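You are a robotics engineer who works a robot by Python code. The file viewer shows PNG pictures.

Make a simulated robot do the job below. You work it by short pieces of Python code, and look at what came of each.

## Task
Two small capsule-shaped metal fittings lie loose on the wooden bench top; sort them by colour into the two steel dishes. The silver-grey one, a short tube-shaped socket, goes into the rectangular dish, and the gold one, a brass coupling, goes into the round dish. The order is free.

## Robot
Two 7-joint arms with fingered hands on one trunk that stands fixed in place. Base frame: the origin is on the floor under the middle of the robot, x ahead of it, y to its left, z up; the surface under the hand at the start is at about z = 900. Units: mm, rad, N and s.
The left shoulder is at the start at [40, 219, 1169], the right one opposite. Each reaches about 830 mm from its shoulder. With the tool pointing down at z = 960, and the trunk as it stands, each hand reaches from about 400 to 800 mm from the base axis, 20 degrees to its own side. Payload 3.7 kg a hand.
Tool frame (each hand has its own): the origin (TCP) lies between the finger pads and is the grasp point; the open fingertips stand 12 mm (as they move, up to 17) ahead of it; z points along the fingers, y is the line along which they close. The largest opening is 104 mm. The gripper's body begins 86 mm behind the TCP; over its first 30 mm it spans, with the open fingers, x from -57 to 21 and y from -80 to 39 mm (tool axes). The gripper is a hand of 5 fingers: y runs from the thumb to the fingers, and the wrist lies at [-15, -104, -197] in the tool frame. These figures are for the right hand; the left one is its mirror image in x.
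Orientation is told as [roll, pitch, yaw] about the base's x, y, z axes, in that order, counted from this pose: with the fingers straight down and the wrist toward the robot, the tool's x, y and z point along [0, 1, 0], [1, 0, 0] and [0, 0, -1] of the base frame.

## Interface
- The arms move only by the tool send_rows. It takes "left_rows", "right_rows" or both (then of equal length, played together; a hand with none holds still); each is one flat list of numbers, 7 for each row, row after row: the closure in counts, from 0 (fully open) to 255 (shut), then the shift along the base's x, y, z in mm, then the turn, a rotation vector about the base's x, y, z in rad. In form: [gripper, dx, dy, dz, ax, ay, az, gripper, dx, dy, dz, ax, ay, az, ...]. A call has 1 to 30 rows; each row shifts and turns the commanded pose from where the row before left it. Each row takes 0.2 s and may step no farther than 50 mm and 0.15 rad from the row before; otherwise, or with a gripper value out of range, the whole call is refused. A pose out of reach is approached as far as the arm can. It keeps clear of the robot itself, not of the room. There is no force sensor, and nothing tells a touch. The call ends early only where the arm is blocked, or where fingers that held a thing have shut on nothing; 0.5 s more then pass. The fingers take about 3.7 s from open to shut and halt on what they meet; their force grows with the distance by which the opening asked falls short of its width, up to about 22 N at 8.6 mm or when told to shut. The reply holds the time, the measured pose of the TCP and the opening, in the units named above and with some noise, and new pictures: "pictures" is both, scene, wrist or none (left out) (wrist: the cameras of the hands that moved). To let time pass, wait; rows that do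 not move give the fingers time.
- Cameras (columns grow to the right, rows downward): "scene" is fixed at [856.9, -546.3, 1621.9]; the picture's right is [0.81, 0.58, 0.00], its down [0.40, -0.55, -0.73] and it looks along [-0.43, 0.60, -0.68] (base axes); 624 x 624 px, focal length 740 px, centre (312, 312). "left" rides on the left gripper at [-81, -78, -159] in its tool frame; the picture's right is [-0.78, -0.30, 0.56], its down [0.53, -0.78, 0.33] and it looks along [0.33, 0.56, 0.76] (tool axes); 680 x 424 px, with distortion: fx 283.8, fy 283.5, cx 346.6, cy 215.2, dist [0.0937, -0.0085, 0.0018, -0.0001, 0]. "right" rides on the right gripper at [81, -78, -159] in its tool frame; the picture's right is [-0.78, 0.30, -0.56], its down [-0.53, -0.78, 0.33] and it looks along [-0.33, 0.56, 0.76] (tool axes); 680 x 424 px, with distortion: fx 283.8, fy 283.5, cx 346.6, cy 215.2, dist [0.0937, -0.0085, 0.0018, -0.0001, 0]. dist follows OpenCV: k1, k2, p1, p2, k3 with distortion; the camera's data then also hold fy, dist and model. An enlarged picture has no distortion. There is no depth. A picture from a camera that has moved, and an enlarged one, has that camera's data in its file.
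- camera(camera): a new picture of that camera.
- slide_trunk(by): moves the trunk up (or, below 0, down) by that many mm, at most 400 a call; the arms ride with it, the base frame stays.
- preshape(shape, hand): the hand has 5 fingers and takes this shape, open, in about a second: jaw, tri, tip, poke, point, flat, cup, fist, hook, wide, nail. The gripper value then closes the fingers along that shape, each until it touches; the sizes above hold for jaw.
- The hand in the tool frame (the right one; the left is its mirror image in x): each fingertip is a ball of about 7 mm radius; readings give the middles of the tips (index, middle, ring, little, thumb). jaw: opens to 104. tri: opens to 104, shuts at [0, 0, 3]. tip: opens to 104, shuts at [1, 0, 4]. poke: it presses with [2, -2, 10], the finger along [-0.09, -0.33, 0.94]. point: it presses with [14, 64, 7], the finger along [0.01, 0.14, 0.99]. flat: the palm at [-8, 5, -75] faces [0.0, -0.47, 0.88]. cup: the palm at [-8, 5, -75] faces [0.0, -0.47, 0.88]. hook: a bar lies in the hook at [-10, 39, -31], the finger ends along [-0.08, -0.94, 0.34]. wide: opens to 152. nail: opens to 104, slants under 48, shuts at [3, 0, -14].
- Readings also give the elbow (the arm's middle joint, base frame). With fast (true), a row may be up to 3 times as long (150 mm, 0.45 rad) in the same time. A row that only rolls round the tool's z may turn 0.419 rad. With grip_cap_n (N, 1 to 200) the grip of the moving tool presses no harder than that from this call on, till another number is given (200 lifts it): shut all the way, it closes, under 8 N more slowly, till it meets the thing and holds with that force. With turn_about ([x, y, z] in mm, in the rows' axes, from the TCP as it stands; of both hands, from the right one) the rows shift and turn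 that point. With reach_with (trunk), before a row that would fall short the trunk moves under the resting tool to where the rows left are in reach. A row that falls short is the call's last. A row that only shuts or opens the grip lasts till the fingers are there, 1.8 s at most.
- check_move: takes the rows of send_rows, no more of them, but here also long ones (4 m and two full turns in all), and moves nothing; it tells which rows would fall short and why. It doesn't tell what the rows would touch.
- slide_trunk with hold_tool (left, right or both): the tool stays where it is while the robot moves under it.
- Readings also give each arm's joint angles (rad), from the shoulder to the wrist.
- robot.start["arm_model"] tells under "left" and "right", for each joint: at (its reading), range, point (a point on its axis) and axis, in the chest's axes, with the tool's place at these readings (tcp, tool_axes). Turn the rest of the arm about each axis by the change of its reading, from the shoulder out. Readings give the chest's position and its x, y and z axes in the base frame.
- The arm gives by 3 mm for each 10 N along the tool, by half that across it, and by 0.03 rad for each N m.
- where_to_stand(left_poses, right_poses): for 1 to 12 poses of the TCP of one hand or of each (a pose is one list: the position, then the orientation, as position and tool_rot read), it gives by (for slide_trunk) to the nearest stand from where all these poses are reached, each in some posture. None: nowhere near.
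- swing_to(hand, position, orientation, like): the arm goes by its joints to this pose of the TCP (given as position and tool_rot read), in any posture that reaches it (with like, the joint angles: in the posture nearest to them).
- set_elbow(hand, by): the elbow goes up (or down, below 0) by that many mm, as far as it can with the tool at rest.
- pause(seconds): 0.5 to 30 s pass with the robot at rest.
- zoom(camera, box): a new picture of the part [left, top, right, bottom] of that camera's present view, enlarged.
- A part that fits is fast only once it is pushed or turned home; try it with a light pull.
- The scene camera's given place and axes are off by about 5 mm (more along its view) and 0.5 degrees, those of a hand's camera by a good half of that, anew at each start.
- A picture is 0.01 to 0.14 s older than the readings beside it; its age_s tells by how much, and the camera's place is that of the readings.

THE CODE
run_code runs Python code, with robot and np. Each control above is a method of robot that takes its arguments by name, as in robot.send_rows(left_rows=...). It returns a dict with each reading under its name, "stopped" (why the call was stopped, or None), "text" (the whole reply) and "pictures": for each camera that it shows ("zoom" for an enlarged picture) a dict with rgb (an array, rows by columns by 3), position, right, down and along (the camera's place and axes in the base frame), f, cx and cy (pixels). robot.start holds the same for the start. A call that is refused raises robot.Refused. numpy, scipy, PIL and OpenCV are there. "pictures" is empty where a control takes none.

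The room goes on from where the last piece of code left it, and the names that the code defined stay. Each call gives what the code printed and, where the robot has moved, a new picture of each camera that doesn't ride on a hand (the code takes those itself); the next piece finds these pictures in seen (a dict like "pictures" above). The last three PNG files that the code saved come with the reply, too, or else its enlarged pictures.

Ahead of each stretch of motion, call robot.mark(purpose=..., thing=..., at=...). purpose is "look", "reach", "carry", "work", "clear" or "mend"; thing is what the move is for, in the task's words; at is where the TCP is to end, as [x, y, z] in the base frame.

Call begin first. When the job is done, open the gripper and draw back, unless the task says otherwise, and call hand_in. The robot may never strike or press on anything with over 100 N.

Request:
begin()

```text
The code runs in /workdir/runs/start0.
time_s: 0.0
left_position: [453.0, 162.2, 1179.8]
left_tool_rot: [0.001, 0.001, 0.001]
left_width: 103.4
left_shape: jaw
left_fingertips: [[-5.6, 58.6, 2.5], [10.8, 58.6, 3.9], [28.1, 60.5, 0.2], [43.4, 56.5, -19.5], [0.2, -59.1, 2.3]]
left_joint angles: [1.742, 0.728, -1.028, 1.963, 1.316, -1.89, 1.098]
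left_elbow: [280.8, 417.6, 1224.8]
right_position: [477.3, -304.1, 1153.5]
right_tool_rot: [0.0, 0.001, 0.0]
right_width: 103.6
right_shape: jaw
right_fingertips: [[6.6, 58.3, 3.8], [-10.7, 58.7, 3.6], [-27.7, 58.8, 0.1], [-43.0, 57.0, -18.6], [0.6, -58.6, 2.1]]
right_joint angles: [1.557, 1.063, -0.902, 1.885, -1.84, 1.728, -2.447]
right_elbow: [209.8, -488.3, 1178.7]
trunk travel left (down, up): [-406.0, 66.0]
chest position: [2.5, -1.2, 1168.7]
chest axes: [[1.0, 0.0, -0.0021], [0.0, 1.0, 0.0006], [0.0021, -0.0006, 1.0]]
at 0 s; pictures: scene
```

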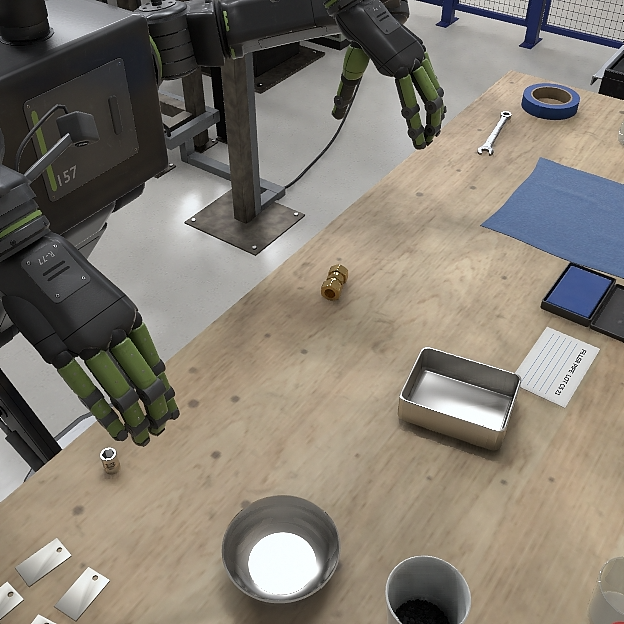

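```python
from PIL import Image
import cv2
def save(p,name): Image.fromarray(p['rgb']).save(name)
print(robot.start.keys())
sc=robot.start['pictures']['scene']
print({k:v for k,v in sc.items() if k!='rgb'})
z1=robot.zoom(camera='scene',box=[283,230,387,334])['pictures']['zoom']; save(z1,'z1.png')
z2=robot.zoom(camera='scene',box=[58,408,162,512])['pictures']['zoom']; save(z2,'z2.png')
print({k:v for k,v in z1.items() if k!='rgb'}, z1['rgb'].shape)
r0=robot.camera(camera='right')['pictures']['right']
l0=robot.camera(camera='left')['pictures']['left']
Image.fromarray(np.vstack([r0['rgb'],l0['rgb']])).save('h.png')
print({k:v for k,v in r0.items() if k!='rgb'})
print(robot.start['arm_model'])
```

```text
dict_keys(['stopped', 'text', 'time_s', 'left_position', 'left_tool_rot', 'left_width', 'left_shape', 'left_fingertips', 'left_joint angles', 'left_elbow', 'right_position', 'right_tool_rot', 'right_width', 'right_shape', 'right_fingertips', 'right_joint angles', 'right_elbow', 'trunk travel left (down, up)', 'chest position', 'chest axes', 'pictures', 'arm_model'])
{'position': array([ 856.9, -546.3, 1621.9]), 'right': array([0.8131, 0.5821, 0.    ]), 'down': array([ 0.395 , -0.5517, -0.7346]), 'along': array([-0.4276,  0.5973, -0.6785]), 'f': 740.0, 'cx': 312.0, 'cy': 312.0, 'age_s': 0.081}
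{'position': array([ 856.9, -546.3, 1621.9]), 'right': array([0.8131, 0.5821, 0.    ]), 'down': array([ 0.395 , -0.5517, -0.7346]), 'along': array([-0.4276,  0.5973, -0.6785]), 'f': 4439.7, 'cx': 174.0, 'cy': 492.0, 'age_s': 0.081} (624, 624, 3)
{'position': array([ 398.8, -223.3, 1313.7]), 'right': array([ 0.2961, -0.7767,  0.5559]), 'down': array([-0.7777, -0.5339, -0.3317]), 'along': array([ 0.5545, -0.3341, -0.7622]), 'f': 283.8, 'cx': 346.6, 'cy': 215.2, 'fy': 283.5, 'dist': array([ 0.0937, -0.0085,  0.0018, -0.0001,  0.    ]), 'model': 'radial', 'age_s': 0.047}
{'left': {'at': [1.74236, 0.72763, -1.02765, 1.96297, 1.3158, -1.89054, 1.09799], 'range': [[-1.15192, 2.96706], [-0.40143, 2.56563], [-2.56563, 2.56563], [0.03491, 2.51327], [-2.86234, 2.86234], [-2.00713, 2.00713], [-3.00197, 3.00197]], 'point': [[37.6, 151.3, 0.6], [37.6, 219.8, 0.5], [107.6, 283.1, 12.8], [280.3, 418.1, 53.5], [312.0, 346.3, 108.5], [342.8, 178.2, 210.5], [376.1, 178.1, 166.7]], 'axis': [[0.0, -1.0, 0.0006], [-0.1727, 0.0006, 0.985], [-0.7355, -0.6652, -0.1286], [0.4864, -0.3864, -0.7836], [-0.1547, 0.8446, -0.5125], [-0.7094, -0.456, -0.5374], [-0.6041, 0.0007, 0.7969]], 'slides': [False, False, False, False, False, False, False], 'tcp': [447.9, 163.0, 13.6], 'tool_axes': [[-0.0002, 1.0, -0.001], [1.0, 0.0002, 0.0028], [0.0028, -0.001, -1.0]]}, 'right': {'at': [1.55753, 1.06343, -0.90303, 1.88408, -1.83958, 1.7284, -2.4466], 'range': [[-1.15192, 2.96706], [-0.40143, 2.56563], [-2.56563, 2.56563], [0.03491, 2.51327], [-2.86234, 2.86234], [-2.00713, 2.00713], [-3.00197, 3.00197]], 'point': [[37.6, -149.9, 0.8], [37.6, -218.4, 0.8], [83.8, -301.6, 0.3], [205.6, -488.0, 11.5], [266.8, -443.0, 69.8], [368.3, -317.1, 185.9], [401.6, -317.1, 142.0]], 'axis': [[0.0, -1.0, 0.0006], [-0.0112, -0.0006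, -0.9999], [0.4858, -0.8741, -0.0049], [-0.5325, -0.3004, 0.7914], [0.5097, 0.6326, 0.5831], [-0.5101, 0.768, -0.3874], [0.6042, -0.0006, -0.7968]], 'slides': [False, False, False, False, False, False, False], 'tcp': [473.4, -302.2, -11.1], 'tool_axes': [[0.0003, 1.0, -0.0005], [1.0, -0.0003, 0.003], [0.003, -0.0005, -1.0]]}}
at 0 s; pictures: z1.png, z2.png, h.png
```

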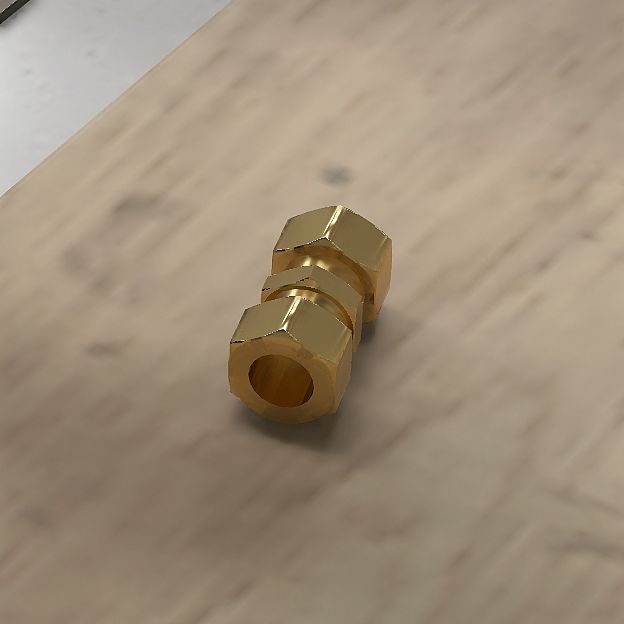

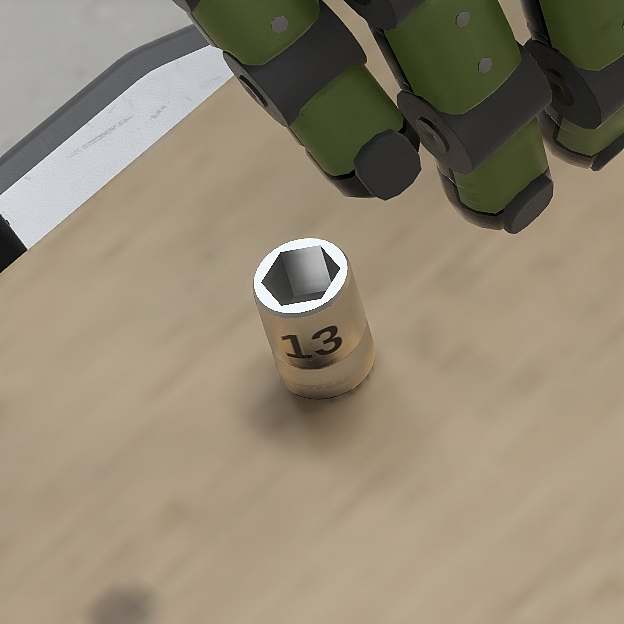

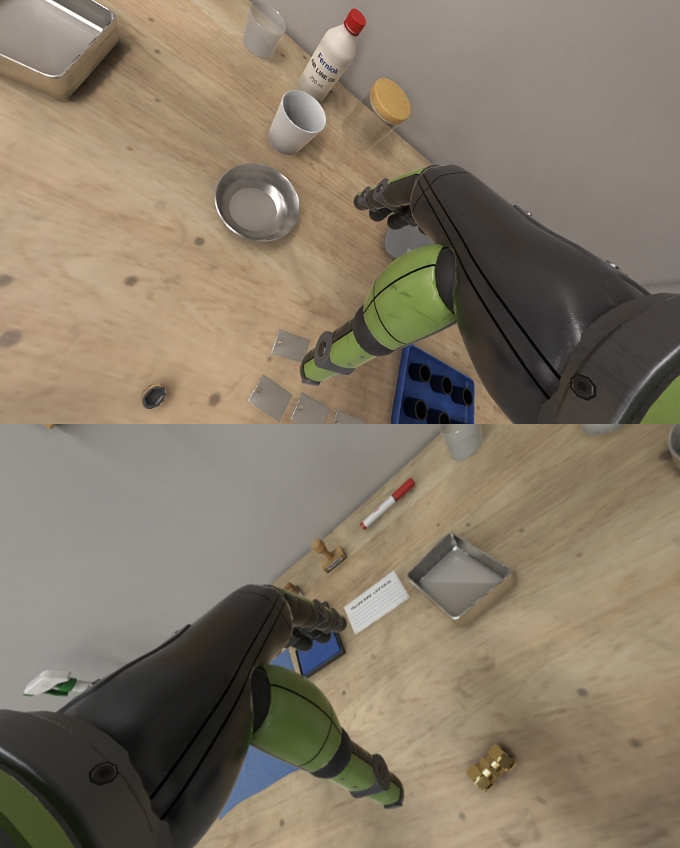

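```python
z3=robot.zoom(camera='right',box=[118,354,188,424])['pictures']['zoom']; save(z3,'z3.png')
z4=robot.zoom(camera='left',box=[452,304,532,384])['pictures']['zoom']; save(z4,'z4.png')
for z in (z3,z4): print({k:v for k,v in z.items() if k!='rgb'}, z['rgb'].shape)
def ray(p,u,v):
    if 'dist' in p and p.get('dist') is not None:
        K=np.array([[p['f'],0,p['cx']],[0,p.get('fy',p['f']),p['cy']],[0,0,1]])
        x,y=cv2.undistortPoints(np.array([[[u,v]]],float),K,np.array(p['dist']))[0,0]
    else:
        x=(u-p['cx'])/p['f']; y=(v-p['cy'])/p.get('fy',p['f'])
    d=np.array(p['along'])+x*np.array(p['right'])+y*np.array(p['down'])
    return np.array(p['position'],float),d/np.linalg.norm(d)
def onz(p,u,v,z):
    o,d=ray(p,u,v); return o+d*(z-o[2])/d[2]
def tri(*obs):
    A=np.zeros((3,3));b=np.zeros(3);R=[]
    for p,u,v in obs:
        o,d=ray(p,u,v);M=np.eye(3)-np.outer(d,d);A+=M;b+=M@o;R.append((o,M))
    X=np.linalg.solve(A,b)
    return X,[round(float(np.linalg.norm(M@(X-o))),1) for o,M in R]
def proj(p,X):
    X=np.atleast_2d(X)-p['position']
    c=np.stack([X@p['right'],X@p['down'],X@p['along']],1)
    K=np.array([[p['f'],0,p['cx']],[0,p.get('fy',p['f']),p['cy']],[0,0,1]])
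    D=np.array(p['dist']) if p.get('dist') is not None else np.zeros(5)
    return cv2.projectPoints(c,np.zeros(3),np.zeros(3),K,D)[0][:,0]
np.set_printoptions(precision=2,suppress=True)
print(onz(z2,301,276,925),onz(z2,325,365,900),onz(z1,312,310,912))
```

```text
{'position': array([ 398.8, -223.3, 1313.7]), 'right': array([ 0.2961, -0.7767,  0.5559]), 'down': array([-0.7777, -0.5339, -0.3317]), 'along': array([ 0.5545, -0.3341, -0.7622]), 'f': 1825.7, 'cx': 1505.0, 'cy': -833.7, 'age_s': 0.047} (423, 680, 3)
{'position': array([ 375.2,   80.8, 1340.4]), 'right': array([-0.2969, -0.776 , -0.5565]), 'down': array([-0.7775,  0.5347, -0.3308]), 'along': array([ 0.5543,  0.3345, -0.7622]), 'f': 1562.2, 'cx': -427.2, 'cy': -467.7, 'age_s': 0.045} (423, 680, 3)
[ 367.24 -264.75  925.  ] [ 369.29 -266.64  900.  ] [398.68 152.24 912.  ]
at 0 s; pictures: z3.png, z4.png
```

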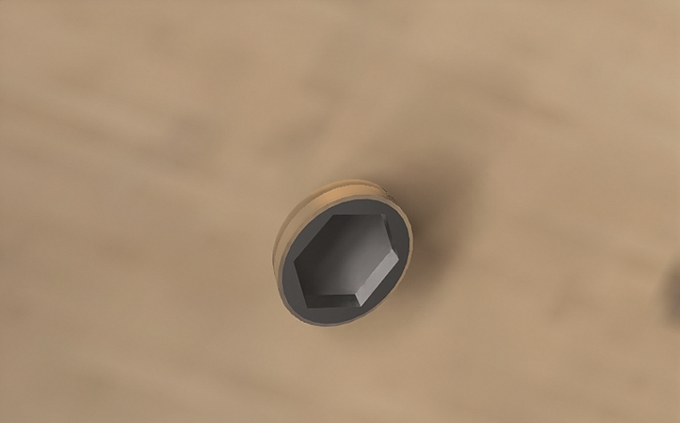

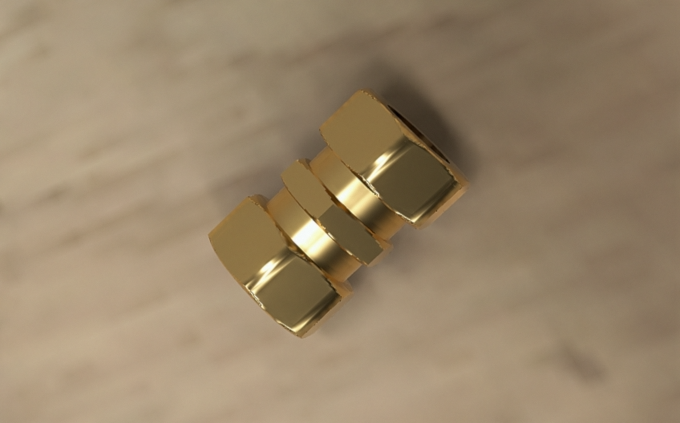

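```python
print('socket top',tri((z2,301,275),(z3,346,261)))
# coupling top ridge points
print('ridge near outer',tri((z1,285,331),(z4,404,140)))
print('ridge near inner',tri((z1,298,297),(z4,368,180)))
print('ridge far inner',tri((z1,327,238),(z4,285,252)))
print('ridge far outer',tri((z1,340,206),(z4,250,290)))
print('mid ridge',tri((z1,312,271),(z4,327,210)))
# knots
print('knot',tri((sc,215.5,454.5),(r0,131,280.5)))
print('knot',tri((sc,235,399),(r0,4,281)))
print('knot',tri((sc,195,400),(r0,9,338)))
z5=robot.zoom(camera='scene',box=[385,325,535,475])['pictures']['zoom']; save(z5,'z5.png')
z6=robot.zoom(camera='scene',box=[206,474,356,624])['pictures']['zoom']; save(z6,'z6.png')
z7=robot.zoom(camera='right',box=[180,152,340,252])['pictures']['zoom']
z8=robot.zoom(camera='left',box=[375,100,551,210])['pictures']['zoom']
Image.fromarray(np.vstack([z7['rgb'],z8['rgb']])).save('h.png');print(z7['rgb'].shape)
```

```text
socket top (array([ 370.95, -268.75,  932.32]), [1.7, 1.7])
ridge near outer (array([408.01, 125.99, 928.12]), [0.3, 0.3])
ridge near inner (array([403.73, 137.24, 928.88]), [0.5, 0.5])
ridge far inner (array([396.69, 160.97, 928.15]), [0.1, 0.1])
ridge far outer (array([392.63, 172.08, 928.92]), [0.4, 0.4])
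mid ridge (array([401.06, 148.09, 928.49]), [0.0, 0.0])
knot (array([ 456.26, -185.2 ,  905.35]), [1.8, 1.8])
knot (array([ 419.45, -106.24,  904.64]), [2.4, 2.4])
knot (array([ 382.91, -141.43,  911.13]), [3.4, 3.4])
(423, 680, 3)
at 0 s; pictures: z5.png, z6.png, h.png
```

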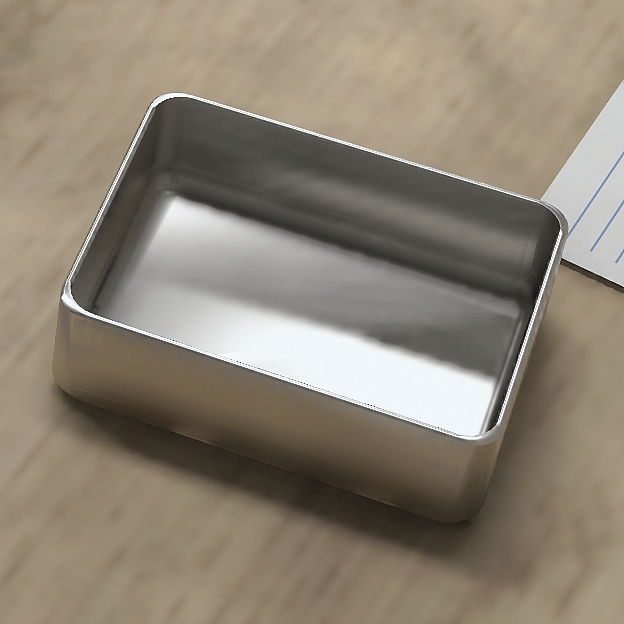

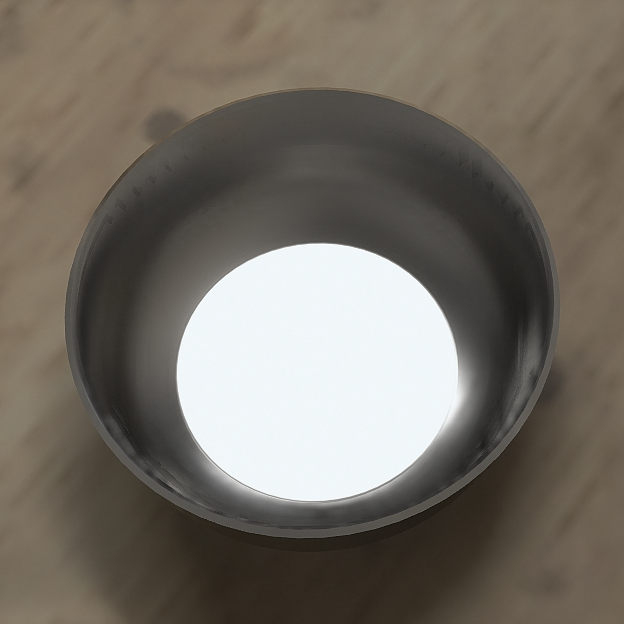

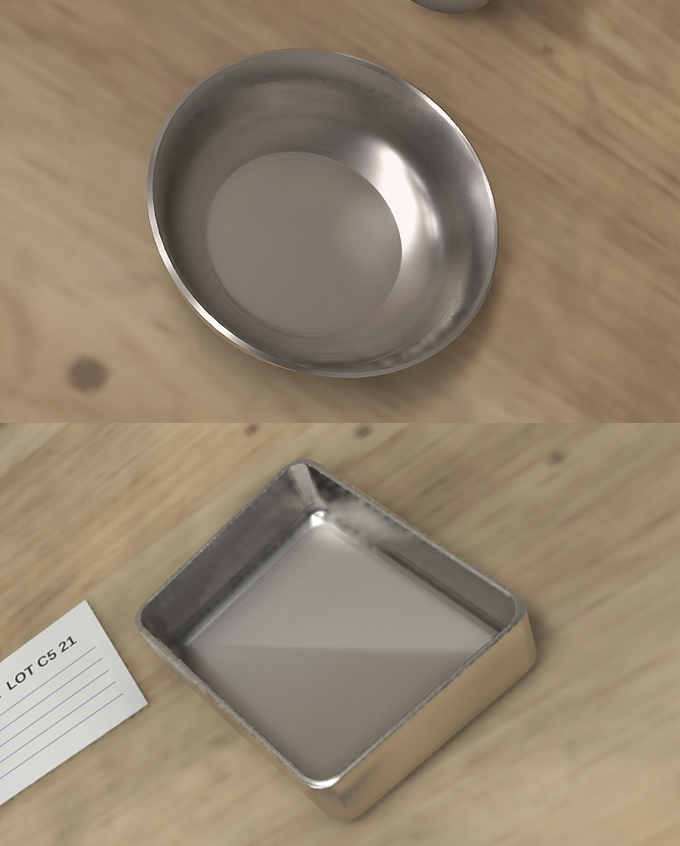

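```python
for n,a,b in [('A',(162,97),(322,362)),('B',(562,213),(139,197)),('C',(490,438),(300,38)),('D',(67,303),(524,182))]:
    print(n,tri((z5,*a),(z8,*b)))
print('bowl floor',tri((z6,317,372),(z7,304,243)))
print('bowl rim',tri((z6,312,312),(z7,322,213)))
print('knot',tri((z6,163,127),(z7,87,375)))
from scipy.optimize import least_squares
def fitcirc(p,pts,z):
    P=np.array([onz(p,u,v,z) for u,v in pts])[:,:2]
    r=least_squares(lambda c:np.linalg.norm(P-c[:2],axis=1)-c[2],[*P.mean(0),30])
    return r.x,np.abs(r.fun).max()
for z in (935,940,945,950):
    print(z,fitcirc(z6,[(312,87),(65,315),(312,538),(559,310)],z),fitcirc(z7,[(303,48),(147,195),(342,378),(498,230)],z))
for z in (900,905,910):
    print(z,fitcirc(z6,[(320,243),(177,372),(317,501),(458,372)],z),fitcirc(z7,[(295,151),(207,237),(312,334),(402,248)],z))
print('socket',fitcirc(z2,[(306,238),(254,283),(295,314),(348,267)],930),fitcirc(z3,[(365,196),(280,280),(325,326),(413,240)],930))
# card corners
print('card',tri((sc,549,327),(l0,344,604-424)),tri((sc,600,347),(l0,394,571-424)),tri((sc,564,406),(l0,409,598-424)))
print('card',tri((sc,549,327),(l0,360,633-424)),tri((sc,600,347),(l0,344,604-424)),tri((sc,564,406),(z8,87,177)))
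# coupling width
for a,b in [((362,88),(467,185)),((209,235),(303,338))]:
    A=onz(z4,*a,914);B=onz(z4,*b,914);print(A,B,np.linalg.norm(A-B))
```

```text
A (array([585.24,  81.21, 940.98]), [0.2, 0.2])
B (array([705.24, 106.42, 940.94]), [1.3, 1.3])
C (array([723.91,  15.38, 941.97]), [1.4, 1.4])
D (array([604.  ,  -9.74, 942.26]), [0.5, 0.5])
bowl floor (array([ 605.11, -251.48,  908.33]), [2.4, 2.4])
bowl rim (array([ 604.34, -250.01,  935.1 ]), [1.6, 1.6])
knot (array([ 527.54, -217.19,  904.53]), [2.0, 2.0])
935 (array([ 602.96, -245.68,   60.44]), np.float64(0.046900811251227026)) (array([ 608.5 , -254.44,   60.79]), np.float64(0.12237497540525055))
940 (array([ 604.81, -247.86,   60.  ]), np.float64(0.04655941647577322)) (array([ 605.73, -254.03,   59.99]), np.float64(0.12075925062776349))
945 (array([ 606.66, -250.05,   59.56]), np.float64(0.04621802172462708)) (array([ 602.96, -253.62,   59.18]), np.float64(0.11914352631124814))
950 (array([ 608.5 , -252.24,   59.12]), np.float64(0.045876627033344164)) (array([ 600.19, -253.21,   58.38]), np.float64(0.11752780184180267))
900 (array([ 602.65, -244.74,   35.34]), np.float64(0.18247569159614585)) (array([ 609.78, -255.17,   35.8 ]), np.float64(0.08127363957194689))
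905 (array([ 604.41, -246.83,   35.1 ]), np.float64(0.18121183463015456)) (array([ 607.23, -254.78,   35.37]), np.float64(0.08029136208068621))
910 (array([ 606.17, -248.92,   34.85]), np.float64(0.1799479773989887)) (array([ 604.68, -254.4 ,   34.94]), np.float64(0.07930908452645014))
socket (array([ 370.71, -266.7 ,    8.81]), np.float64(0.04377745206260286)) (array([ 369.83, -270.53,    8.99]), np.float64(0.015388750109615046))
card (array([708.72, 213.96, 958.23]), [15.3, 15.3]) (array([752.33, 143.02, 963.86]), [38.2, 38.2]) (array([744.9 , 146.78, 857.82]), [23.1, 23.1])
card (array([690.44, 244.74, 905.57]), [5.5, 5.5]) (array([764.95, 245.16, 913.79]), [0.4, 0.4]) (array([763.31, 124.41, 907.04]), [1.0, 1.0])
[422.12 129.53 914.  ] [396.02 120.58 914.  ] 27.589521250529884
[406.56 177.87 914.  ] [380.39 169.29 914.  ] 27.53604386101143
at 0 s; pictures: none, as the robot has not moved
```

```python
r=robot.check_move(right_rows=[140,-107,35,-170,0,0,0, 140,0,0,-65,0,0,0, 140,0,0,80,0,0,0, 140,284,322,0,0,0,0.21, 140,0,0,-75,0,0,0, 140,0,0,80,0,0,0, 140,-230,-470,80,0,0,-0.4])
print(r['text'])
r=robot.check_move(left_rows=[140,-53,-13,-195,0,0,0.32, 140,0,0,-68,0,0,0, 140,0,0,80,0,0,0, 140,205,-400,0,0,0,-0.8, 140,0,0,-75,0,0,0])
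print(r['text'])
print(robot.where_to_stand(left_poses=[[400,149,916,0,0,0.32],[605,-251,920,0,0,-0.5]],right_poses=[[370,-269,918,0,0,0],[654,53,920,0,0,0.21]])['text'])
```

```text
every row is in reach
right fingertips at the last pose, as now bent (base frame): [[482.0, -421.0, 1083.0], [480.0, -438.0, 1082.0], [477.0, -455.0, 1086.0], [472.0, -469.0, 1105.0], [366.0, -405.0, 1084.0]]
left hand would fall short: row 4, 5 (row 4: joint 2 at its end (1 is at the shoulder); short by 36.0 mm and 0.07 rad; no clear posture reaches the last pose from here; it does with the tool turned by [-0.244, -0.471, 0.0] rad about the base axes; with reach_with the robot looks for a place from which the rows are in reach)
left fingertips at the last pose, as now bent (base frame): [[652.0, -283.0, 920.0], [661.0, -268.0, 919.0], [670.0, -254.0, 923.0], [674.0, -239.0, 942.0], [551.0, -223.0, 921.0]]
by: None
at 0 s; pictures: scene
```

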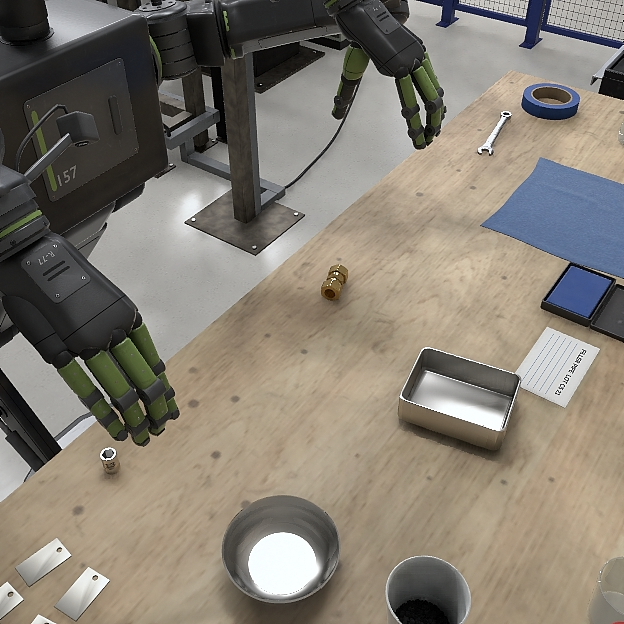

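```python
for yaw in (-0.8,-1.0,-1.2,-1.5):
    r=robot.check_move(left_rows=[140,-53,-13,-195,0,0,0.32, 140,0,0,-68,0,0,0, 140,0,0,80,0,0,0, 140,205,-400,0,0,0,yaw-0.32, 140,0,0,-75,0,0,0])
    print(yaw,r['text'].split('\n')[0])
r=robot.check_move(right_rows=[140,-107,35,-170,0,0,0, 140,0,0,-65,0,0,0, 140,0,0,80,0,0,0, 140,284,322,0,0,0,0.21, 140,0,0,-75,0,0,0, 140,0,0,75,0,0,0, 140,-254,96,0,0,0,0.11,140,0,0,-82,0,0,0,140,0,0,80,0,0,0,140,205,-400,0,0,0,-0.3,140,0,0,-75,0,0,0])
print(r['text'])
print(robot.where_to_stand(right_poses=[[400,149,916,0,0,0.32],[400,149,990,0,0,0.32]])['text'])
```

```text
-0.8 left hand would fall short: row 4, 5 (row 4: joint 2 at its end (1 is at the shoulder); short by 31.0 mm and 0.07 rad; no clear posture reaches the last pose from here; it does with the tool turned by [-0.384, -0.367, 0.0] rad about the base axes; with reach_with the robot looks for a place from which the rows are in reach)
-1.0 left hand would fall short: row 4, 5 (row 4: joint 2 at its end (1 is at the shoulder); short by 35.0 mm and 0.105 rad; no clear posture reaches the last pose from here; with reach_with the robot looks for a place from which the rows are in reach)
-1.2 left hand would fall short: row 4, 5 (row 4: joint 2 at its end (1 is at the shoulder); short by 42.0 mm and 0.122 rad; no clear posture reaches the last pose from here; with reach_with the robot looks for a place from which the rows are in reach)
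-1.5 left hand would fall short: row 4, 5 (row 4: joint 2 at its end (1 is at the shoulder); short by 57.0 mm and 0.227 rad; no clear posture reaches the last pose from here; with reach_with the robot looks for a place from which the rows are in reach)
every row is in reach
right fingertips at the last pose, as now bent (base frame): [[663.0, -243.0, 921.0], [664.0, -260.0, 920.0], [664.0, -277.0, 924.0], [663.0, -292.0, 943.0], [546.0, -251.0, 922.0]]
by: 0.0
at 0 s; pictures: scene
```

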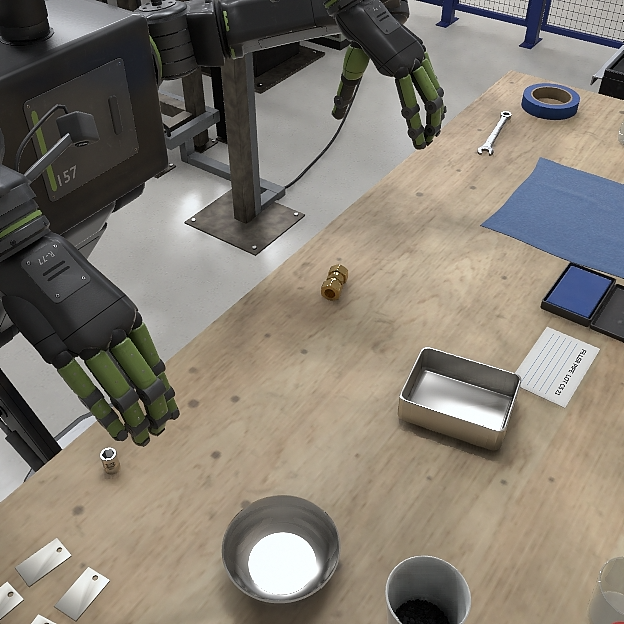

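```python
robot.mark(purpose='reach',thing='silver-grey socket',at=[370,-268,918])
r=robot.preshape(shape='tri',hand='right')
print(r['text'])
p=robot.camera(camera='right')['pictures']['right']; save(p,'h.png')
```

```text
time_s: 0.9
left_position: [452.8, 161.7, 1180.0]
left_tool_rot: [0.001, 0.001, 0.001]
left_width: 103.4
left_shape: jaw
left_fingertips: [[-5.6, 58.6, 2.5], [10.8, 58.6, 3.9], [28.1, 60.5, 0.2], [43.4, 56.5, -19.5], [0.2, -59.1, 2.3]]
left_joint angles: [1.744, 0.726, -1.028, 1.962, 1.316, -1.892, 1.1]
left_elbow: [281.4, 416.2, 1223.8]
right_position: [477.7, -304.5, 1154.2]
right_tool_rot: [0.002, 0.001, 0.0]
right_width: 102.0
right_shape: tri
right_fingertips: [[7.8, 57.6, 3.1], [-9.0, 59.5, 3.7], [-24.7, -8.4, -49.6], [-35.7, -10.2, -55.3], [0.6, -58.6, 2.1]]
right_joint angles: [1.557, 1.065, -0.902, 1.883, -1.838, 1.728, -2.447]
right_elbow: [209.8, -488.3, 1178.7]
trunk travel left (down, up): [-406.0, 66.0]
chest position: [2.4, -1.2, 1168.7]
chest axes: [[1.0, 0.0, -0.002], [0.0, 1.0, 0.0006], [0.002, -0.0006, 1.0]]
at 1 s; pictures: scene, h.png
```

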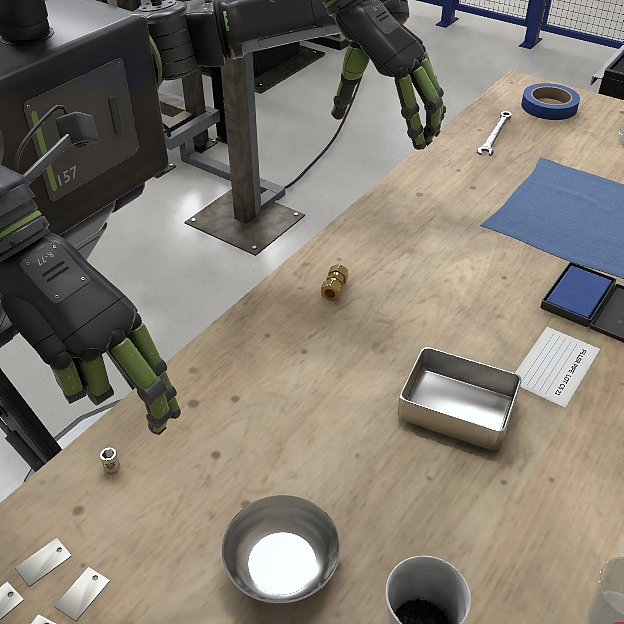

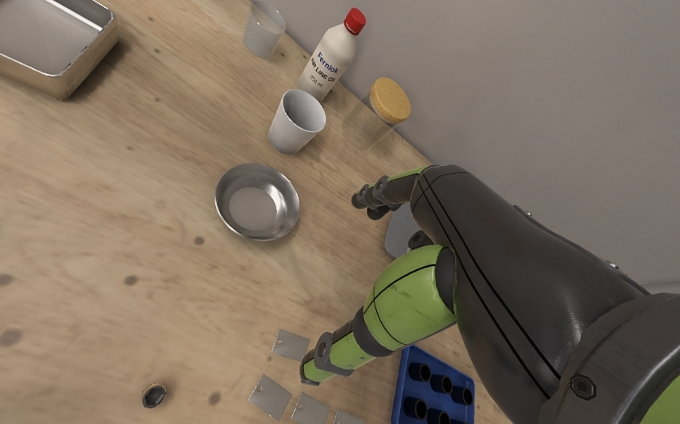

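```python
from scipy.spatial.transform import Rotation as Rot
cmd=np.array([477.3,-304.1,1153.5]); cyaw=0.0
def ease(n):
    t=np.linspace(0,1,n+1); return 0.35*t+0.65*(1-np.cos(np.pi*t))/2
def line_rows(d,dyaw,g,n):
    s=np.diff(ease(n)); rows=[]
    for k in s: rows+=[g,*(np.array(d,float)*k),0,0,dyaw*k]
    return [float(x) for x in rows]
def show(r):
    for k in ('stopped','time_s','right_position','right_tool_rot','right_width','right_fingertips','right_elbow','right_joint angles','left_position'): print(k,r.get(k))
def go(to,yaw,g,n,**kw):
    global cmd,cyaw
    to=np.array(to,float)
    r=robot.send_rows(right_rows=line_rows(to-cmd,yaw-cyaw,g,n),**kw)
    cmd=to;cyaw=yaw;show(r);return r
L=line_rows([0,200,10],0,0,8)
c=robot.check_move(left_rows=L,right_rows=line_rows(np.array([370,-270,975])-cmd,0,130,8));print(c['text'])
if c['text'].startswith('every'):
    r=go([370,-270,975],0,130,8,left_rows=L)
    p1=robot.camera(camera='right')['pictures']['right']; save(p1,'h.png')
    u,v=proj(p1,[370,-270,935])[0];print(u,v)
    za=robot.zoom(camera='right',box=[int(u-64),int(v-45),int(u+96),int(v+55)])['pictures']['zoom'];save(za,'za.png')
```

```text
every row is in reach
left fingertips at the last pose, as now bent (base frame): [[509.0, 356.0, 1188.0], [510.0, 373.0, 1187.0], [511.0, 390.0, 1191.0], [508.0, 405.0, 1210.0], [392.0, 362.0, 1189.0]]
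right fingertips at the last pose, as now bent (base frame): [[428.0, -261.0, 974.0], [429.0, -278.0, 973.0], [362.0, -294.0, 1028.0], [360.0, -305.0, 1033.0], [311.0, -269.0, 975.0]]
stopped None
time_s 3.6
right_position [370.5, -270.1, 977.3]
right_tool_rot [0.0, 0.001, 0.0]
right_width 50.2
right_fingertips [[9.7, 32.0, 3.4], [-9.7, 34.1, 3.2], [-24.5, -6.4, -55.0], [-37.0, -9.0, -62.1], [0.0, -32.7, 3.1]]
right_elbow [108.6, -530.0, 1144.7]
right_joint angles [1.101, 1.407, -1.04, 2.485, -2.128, 1.356, -2.047]
left_position [451.3, 363.1, 1188.4]
312.8022545037256 276.6403730256872
at 4 s; pictures: scene, h.png, za.png
```

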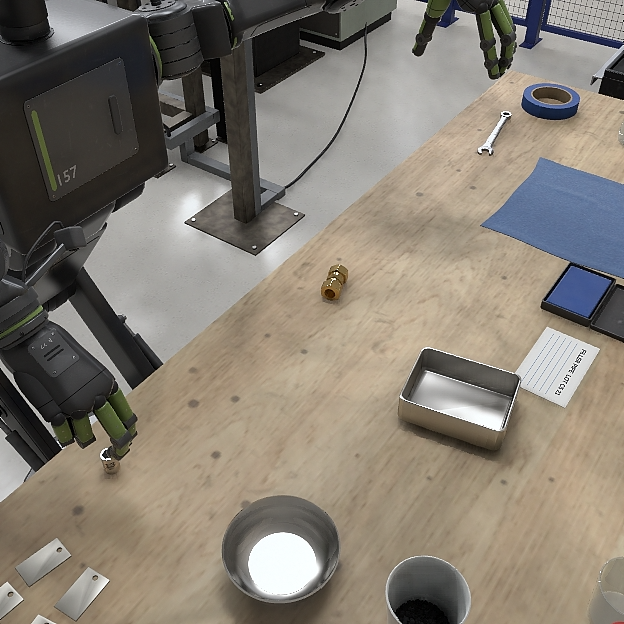

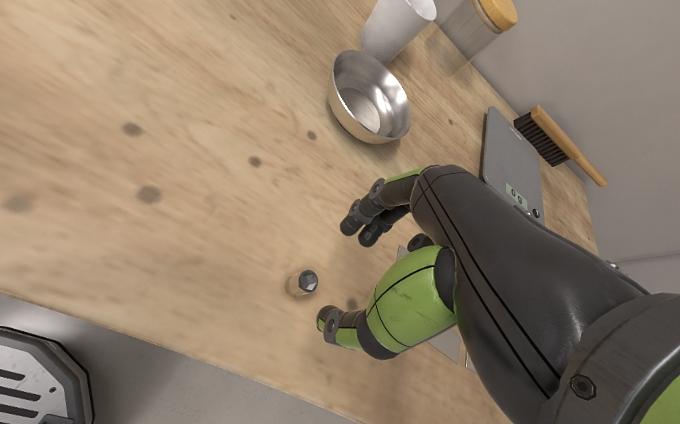

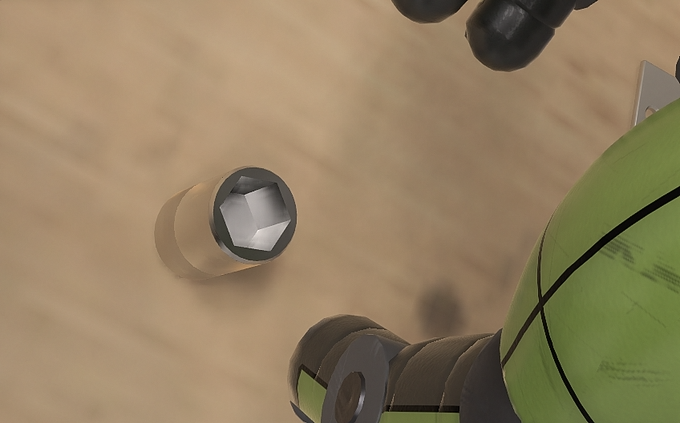

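```python
print('socket',tri((za,255,213.5),(z3,346,261)),tri((za,255,213.5),(z2,301,275)))
print('knots',tri((p1,254.5,161.5),(r0,131,280.5)),tri((p1,311.5,135),(z7,87,375)),tri((p1,311.5,135),(z6,163,127)))
R0=np.array([[0,1,0],[1,0,0],[0,0,-1.]]).T
def tips(r):
    R=Rot.from_euler('xyz',r['right_tool_rot']).as_matrix()@R0
    return np.array(r['right_position'])+np.array(r['right_fingertips'])@R.T
def overlay(p,P,rad,name):
    im=p['rgb'].copy()
    for X in P:
        u,v=proj(p,X)[0];d=(X-p['position'])@p['along']
        cv2.circle(im,(int(round(u)),int(round(v))),int(round(rad*p['f']/d)),(255,0,0),1)
    Image.fromarray(im).save(name)
T=tips(r)[[0,1,4]]
zb=robot.zoom(camera='right',box=[230,200,454,340])['pictures']['zoom'];overlay(zb,T,7,'zb.png')
zc=robot.zoom(camera='scene',box=[58,390,162,494])['pictures']['zoom'];overlay(zc,T,7,'zc.png')
```

```text
socket (array([ 369.1 , -271.28,  925.21]), [0.4, 0.4]) (array([ 368.67, -268.1 ,  929.4 ]), [2.3, 2.3])
knots (array([ 456.61, -185.75,  896.02]), [0.2, 0.2]) (array([ 528.33, -218.49,  898.72]), [0.3, 0.3]) (array([ 526.61, -216.08,  901.74]), [2.0, 2.0])
at 4 s; pictures: zb.png, zc.png
```

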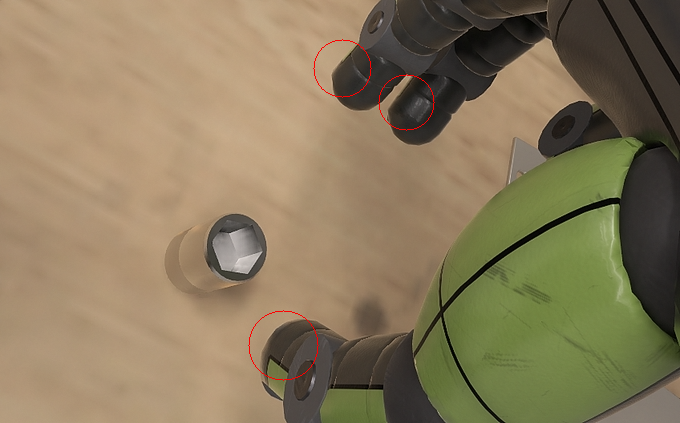

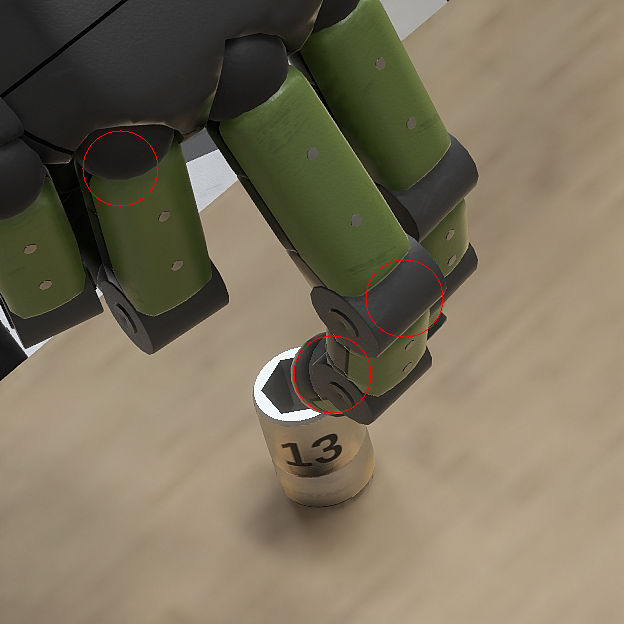

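```python
r=go([369,-266.5,915.5],0,150,5)
zb=robot.zoom(camera='right',box=[230,200,454,340])['pictures']['zoom'];save(zb,'zb.png')
zc=robot.zoom(camera='scene',box=[58,405,162,509])['pictures']['zoom'];overlay(zc,tips(r)[[0,1,4]],7,'zc.png')
```

```text
stopped None
time_s 5.0
right_position [367.7, -263.8, 917.5]
right_tool_rot [0.0, 0.001, 0.0]
right_width 41.7
right_fingertips [[9.1, 29.5, 4.2], [-8.6, 27.9, 4.5], [-24.5, -6.4, -55.0], [-35.3, -7.1, -61.2], [0.1, -28.2, 3.8]]
right_elbow [105.2, -528.7, 1131.6]
right_joint angles [0.944, 1.389, -1.147, 2.485, -2.379, 1.253, -1.958]
left_position [451.2, 363.1, 1188.3]
at 5 s; pictures: scene, zb.png, zc.png
```

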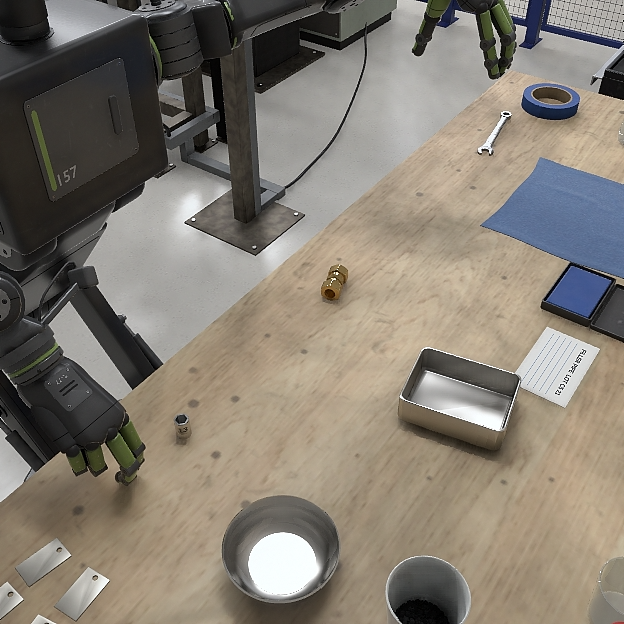

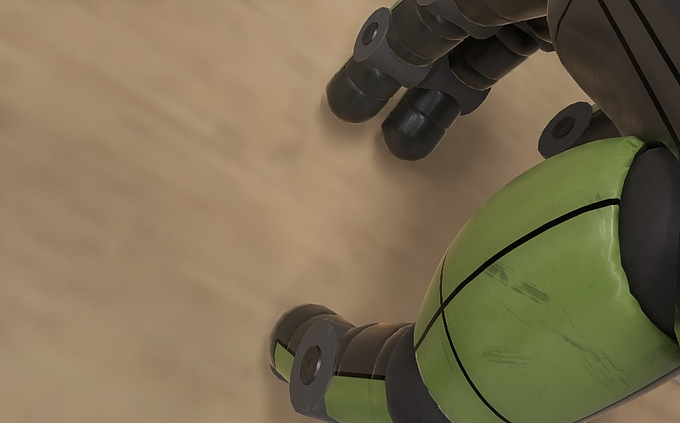

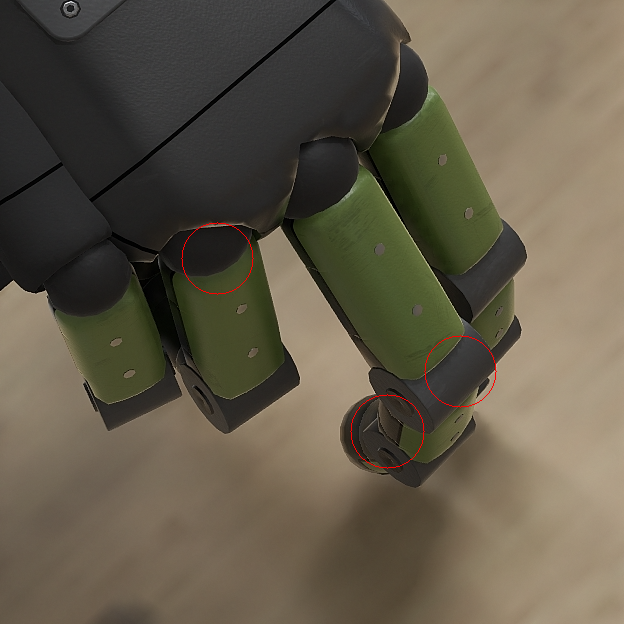

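```python
zs=robot.zoom(camera='scene',box=[130,373,234,477])['pictures']['zoom'];save(zs,'zs.png')
X=onz(sc,181,419,926);print(X)
p2=robot.camera(camera='right')['pictures']['right']; save(p2,'h.png')
u,v=proj(p2,X)[0];print(u,v)
zh=robot.zoom(camera='right',box=[int(u-64),int(v-40),int(u+64),int(v+40)])['pictures']['zoom'];save(zh,'zh.png')
```

```text
[ 400.7  -178.73  926.  ]
257.4322672096188 150.22759474883816
at 5 s; pictures: zs.png, h.png, zh.png
```

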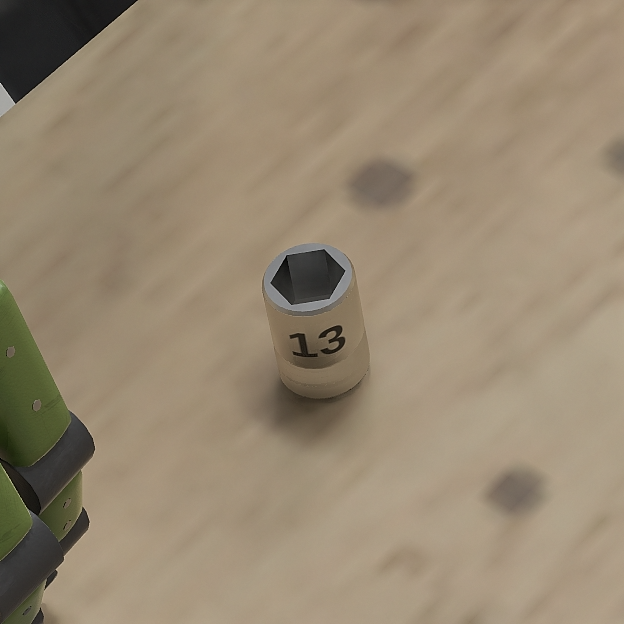

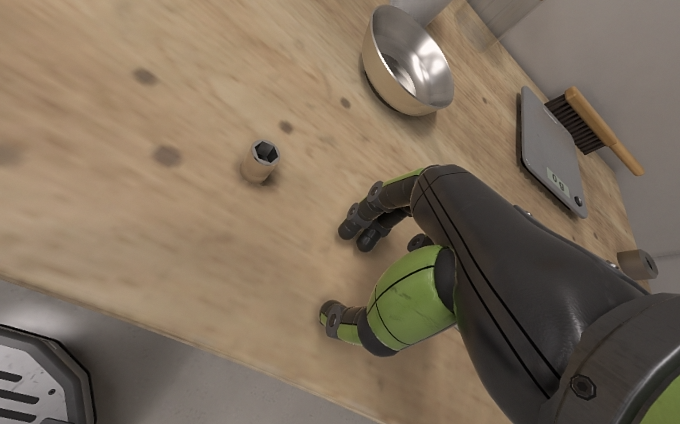

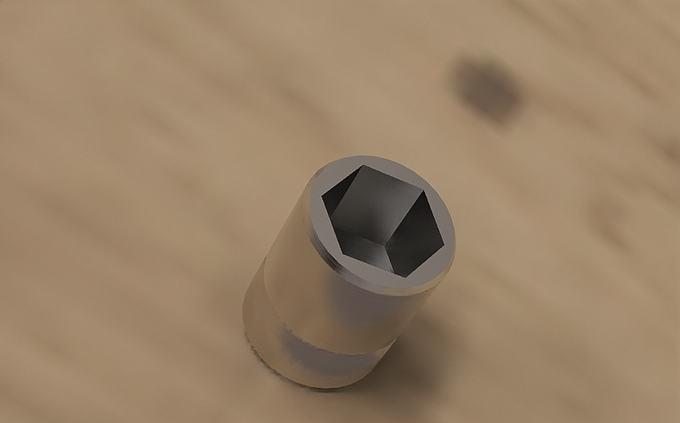

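```python
def cor(p):
    q=dict(p);q['position']=p['position']-3.0*(p['right']+p['down']);return q
print(tri((zs,308,277),(zh,383,221.5)),tri((zs,308,277),(cor(zh),383,221.5)))
for z in (925,927,929): print(onz(zs,308,277,z),onz(zh,383,221.5,z),onz(cor(zh),383,221.5,z))
overlay(cor(zb),tips(r)[[0,1,4]],7,'zb.png')
```

```text
(array([ 402.51, -181.84,  928.46]), [1.8, 1.8]) (array([ 402.64, -179.67,  928.16]), [0.2, 0.2])
[ 400.54 -178.17  925.  ] [ 404.21 -183.44  925.  ] [ 405.13 -179.5   925.  ]
[ 401.85 -179.23  927.  ] [ 402.68 -183.44  927.  ] [ 403.61 -179.51  927.  ]
[ 403.16 -180.29  929.  ] [ 401.16 -183.45  929.  ] [ 402.09 -179.51  929.  ]
at 5 s; pictures: zb.png
```

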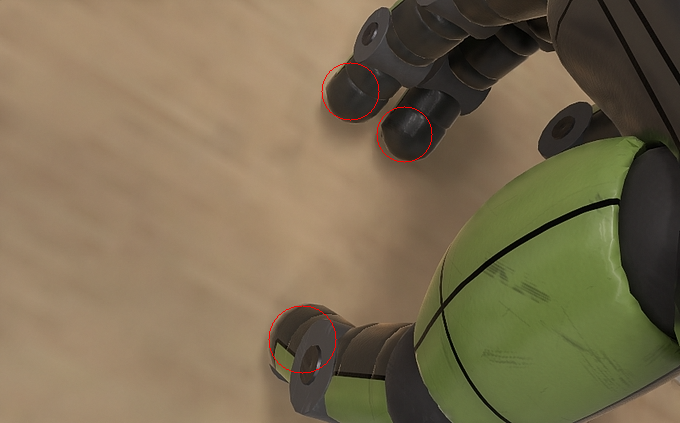

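```python
from scipy.interpolate import BSpline
def curve(ctrl,n):
    ctrl=np.array(ctrl,float);k=min(3,len(ctrl)-1);m=len(ctrl)
    kn=np.r_[[0]*k,np.linspace(0,1,m-k+1),[1]*k]
    P=BSpline(kn,ctrl,k)(np.linspace(0,1,400))
    s=np.r_[0,np.cumsum(np.linalg.norm(np.diff(P,axis=0),axis=1))]
    e=ease(n)*s[-1]
    return np.stack([np.interp(e,s,P[:,i]) for i in range(3)],1)
def path_rows(way,yaw,g,n):
    P=curve([cmd,*way],n);D=np.diff(P,axis=0);Y=np.diff(ease(n))*(yaw-cyaw)
    G=g if hasattr(g,'__len__') else [g]*n
    rows=[]
    for d,y,gg in zip(D,Y,G): rows+=[gg,*d,0,0,y]
    return [float(x) for x in rows],P
def path(way,yaw,g,n,**kw):
    global cmd,cyaw
    rows,P=path_rows(way,yaw,g,n)
    r=robot.send_rows(right_rows=rows,**kw)
    cmd=P[-1];cyaw=yaw;show(r);return r
robot.mark(purpose='reach',thing='silver-grey socket',at=[403,-179.5,917])
r=path([[374,-255,950],[403.5,-195,965],[403.5,-180.5,945],[403.5,-180.5,915.5]],0,150,8)
zb=robot.zoom(camera='right',box=[230,200,454,340])['pictures']['zoom'];overlay(cor(zb),tips(r)[[0,1,4]],7,'zb.png')
zc=robot.zoom(camera='scene',box=[130,373,234,477])['pictures']['zoom'];overlay(zc,tips(r)[[0,1,4]],7,'zc.png')
```

```text
stopped None
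time_s 6.9
right_position [403.0, -179.6, 917.2]
right_tool_rot [0.0, 0.001, 0.0]
right_width 41.7
right_fingertips [[9.1, 29.5, 4.2], [-8.6, 27.9, 4.5], [-24.5, -6.4, -55.0], [-35.3, -7.1, -61.2], [0.1, -28.2, 3.8]]
right_elbow [210.0, -473.3, 1080.6]
right_joint angles [1.056, 0.983, -1.216, 2.384, -2.447, 1.543, -1.847]
left_position [451.3, 363.2, 1188.9]
at 7 s; pictures: scene, zb.png, zc.png
```

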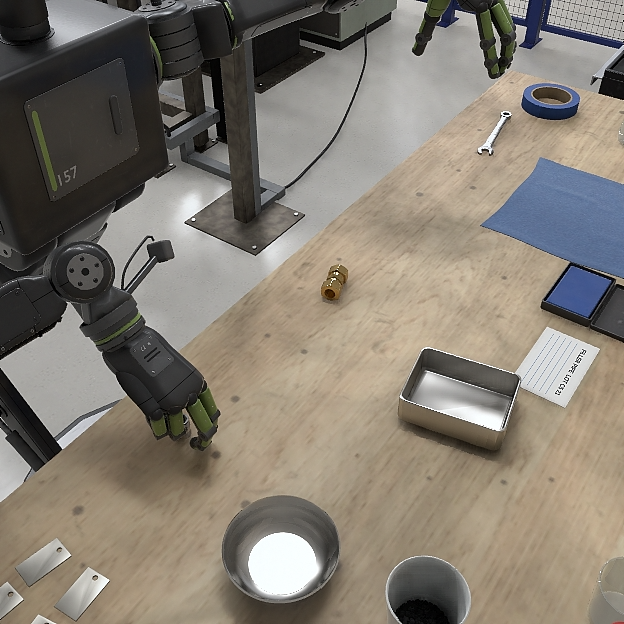

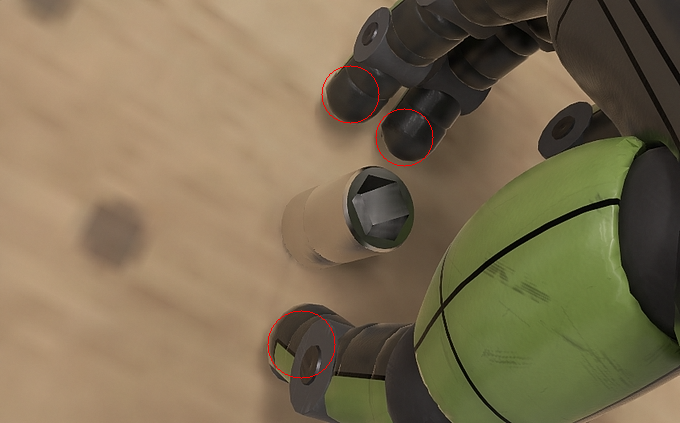

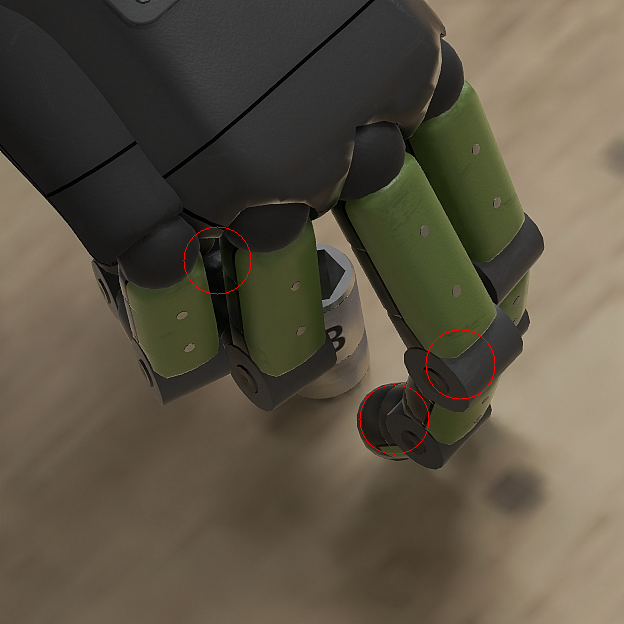

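```python
print(onz(cor(zb),381,208,927))
r=robot.send_rows(right_rows=[255,0,0,0,0,0,0],grip_cap_n=8);show(r)
zb=robot.zoom(camera='right',box=[230,200,454,340])['pictures']['zoom'];save(zb,'zb.png')
zc=robot.zoom(camera='scene',box=[130,373,234,477])['pictures']['zoom'];save(zc,'zc.png')
```

```text
[ 403.73 -180.03  927.  ]
stopped None
time_s 8.8
right_position [402.8, -179.8, 917.3]
right_tool_rot [0.0, 0.001, 0.0]
right_width 9.8
right_fingertips [[9.5, 8.3, 4.4], [-9.2, 8.5, 3.7], [-24.9, -7.4, -59.4], [-36.7, -7.9, -64.7], [0.0, -16.2, 3.1]]
right_elbow [210.0, -473.3, 1080.6]
right_joint angles [1.056, 0.984, -1.216, 2.384, -2.447, 1.543, -1.847]
left_position [451.3, 363.3, 1188.8]
at 9 s; pictures: scene, zb.png, zc.png
```

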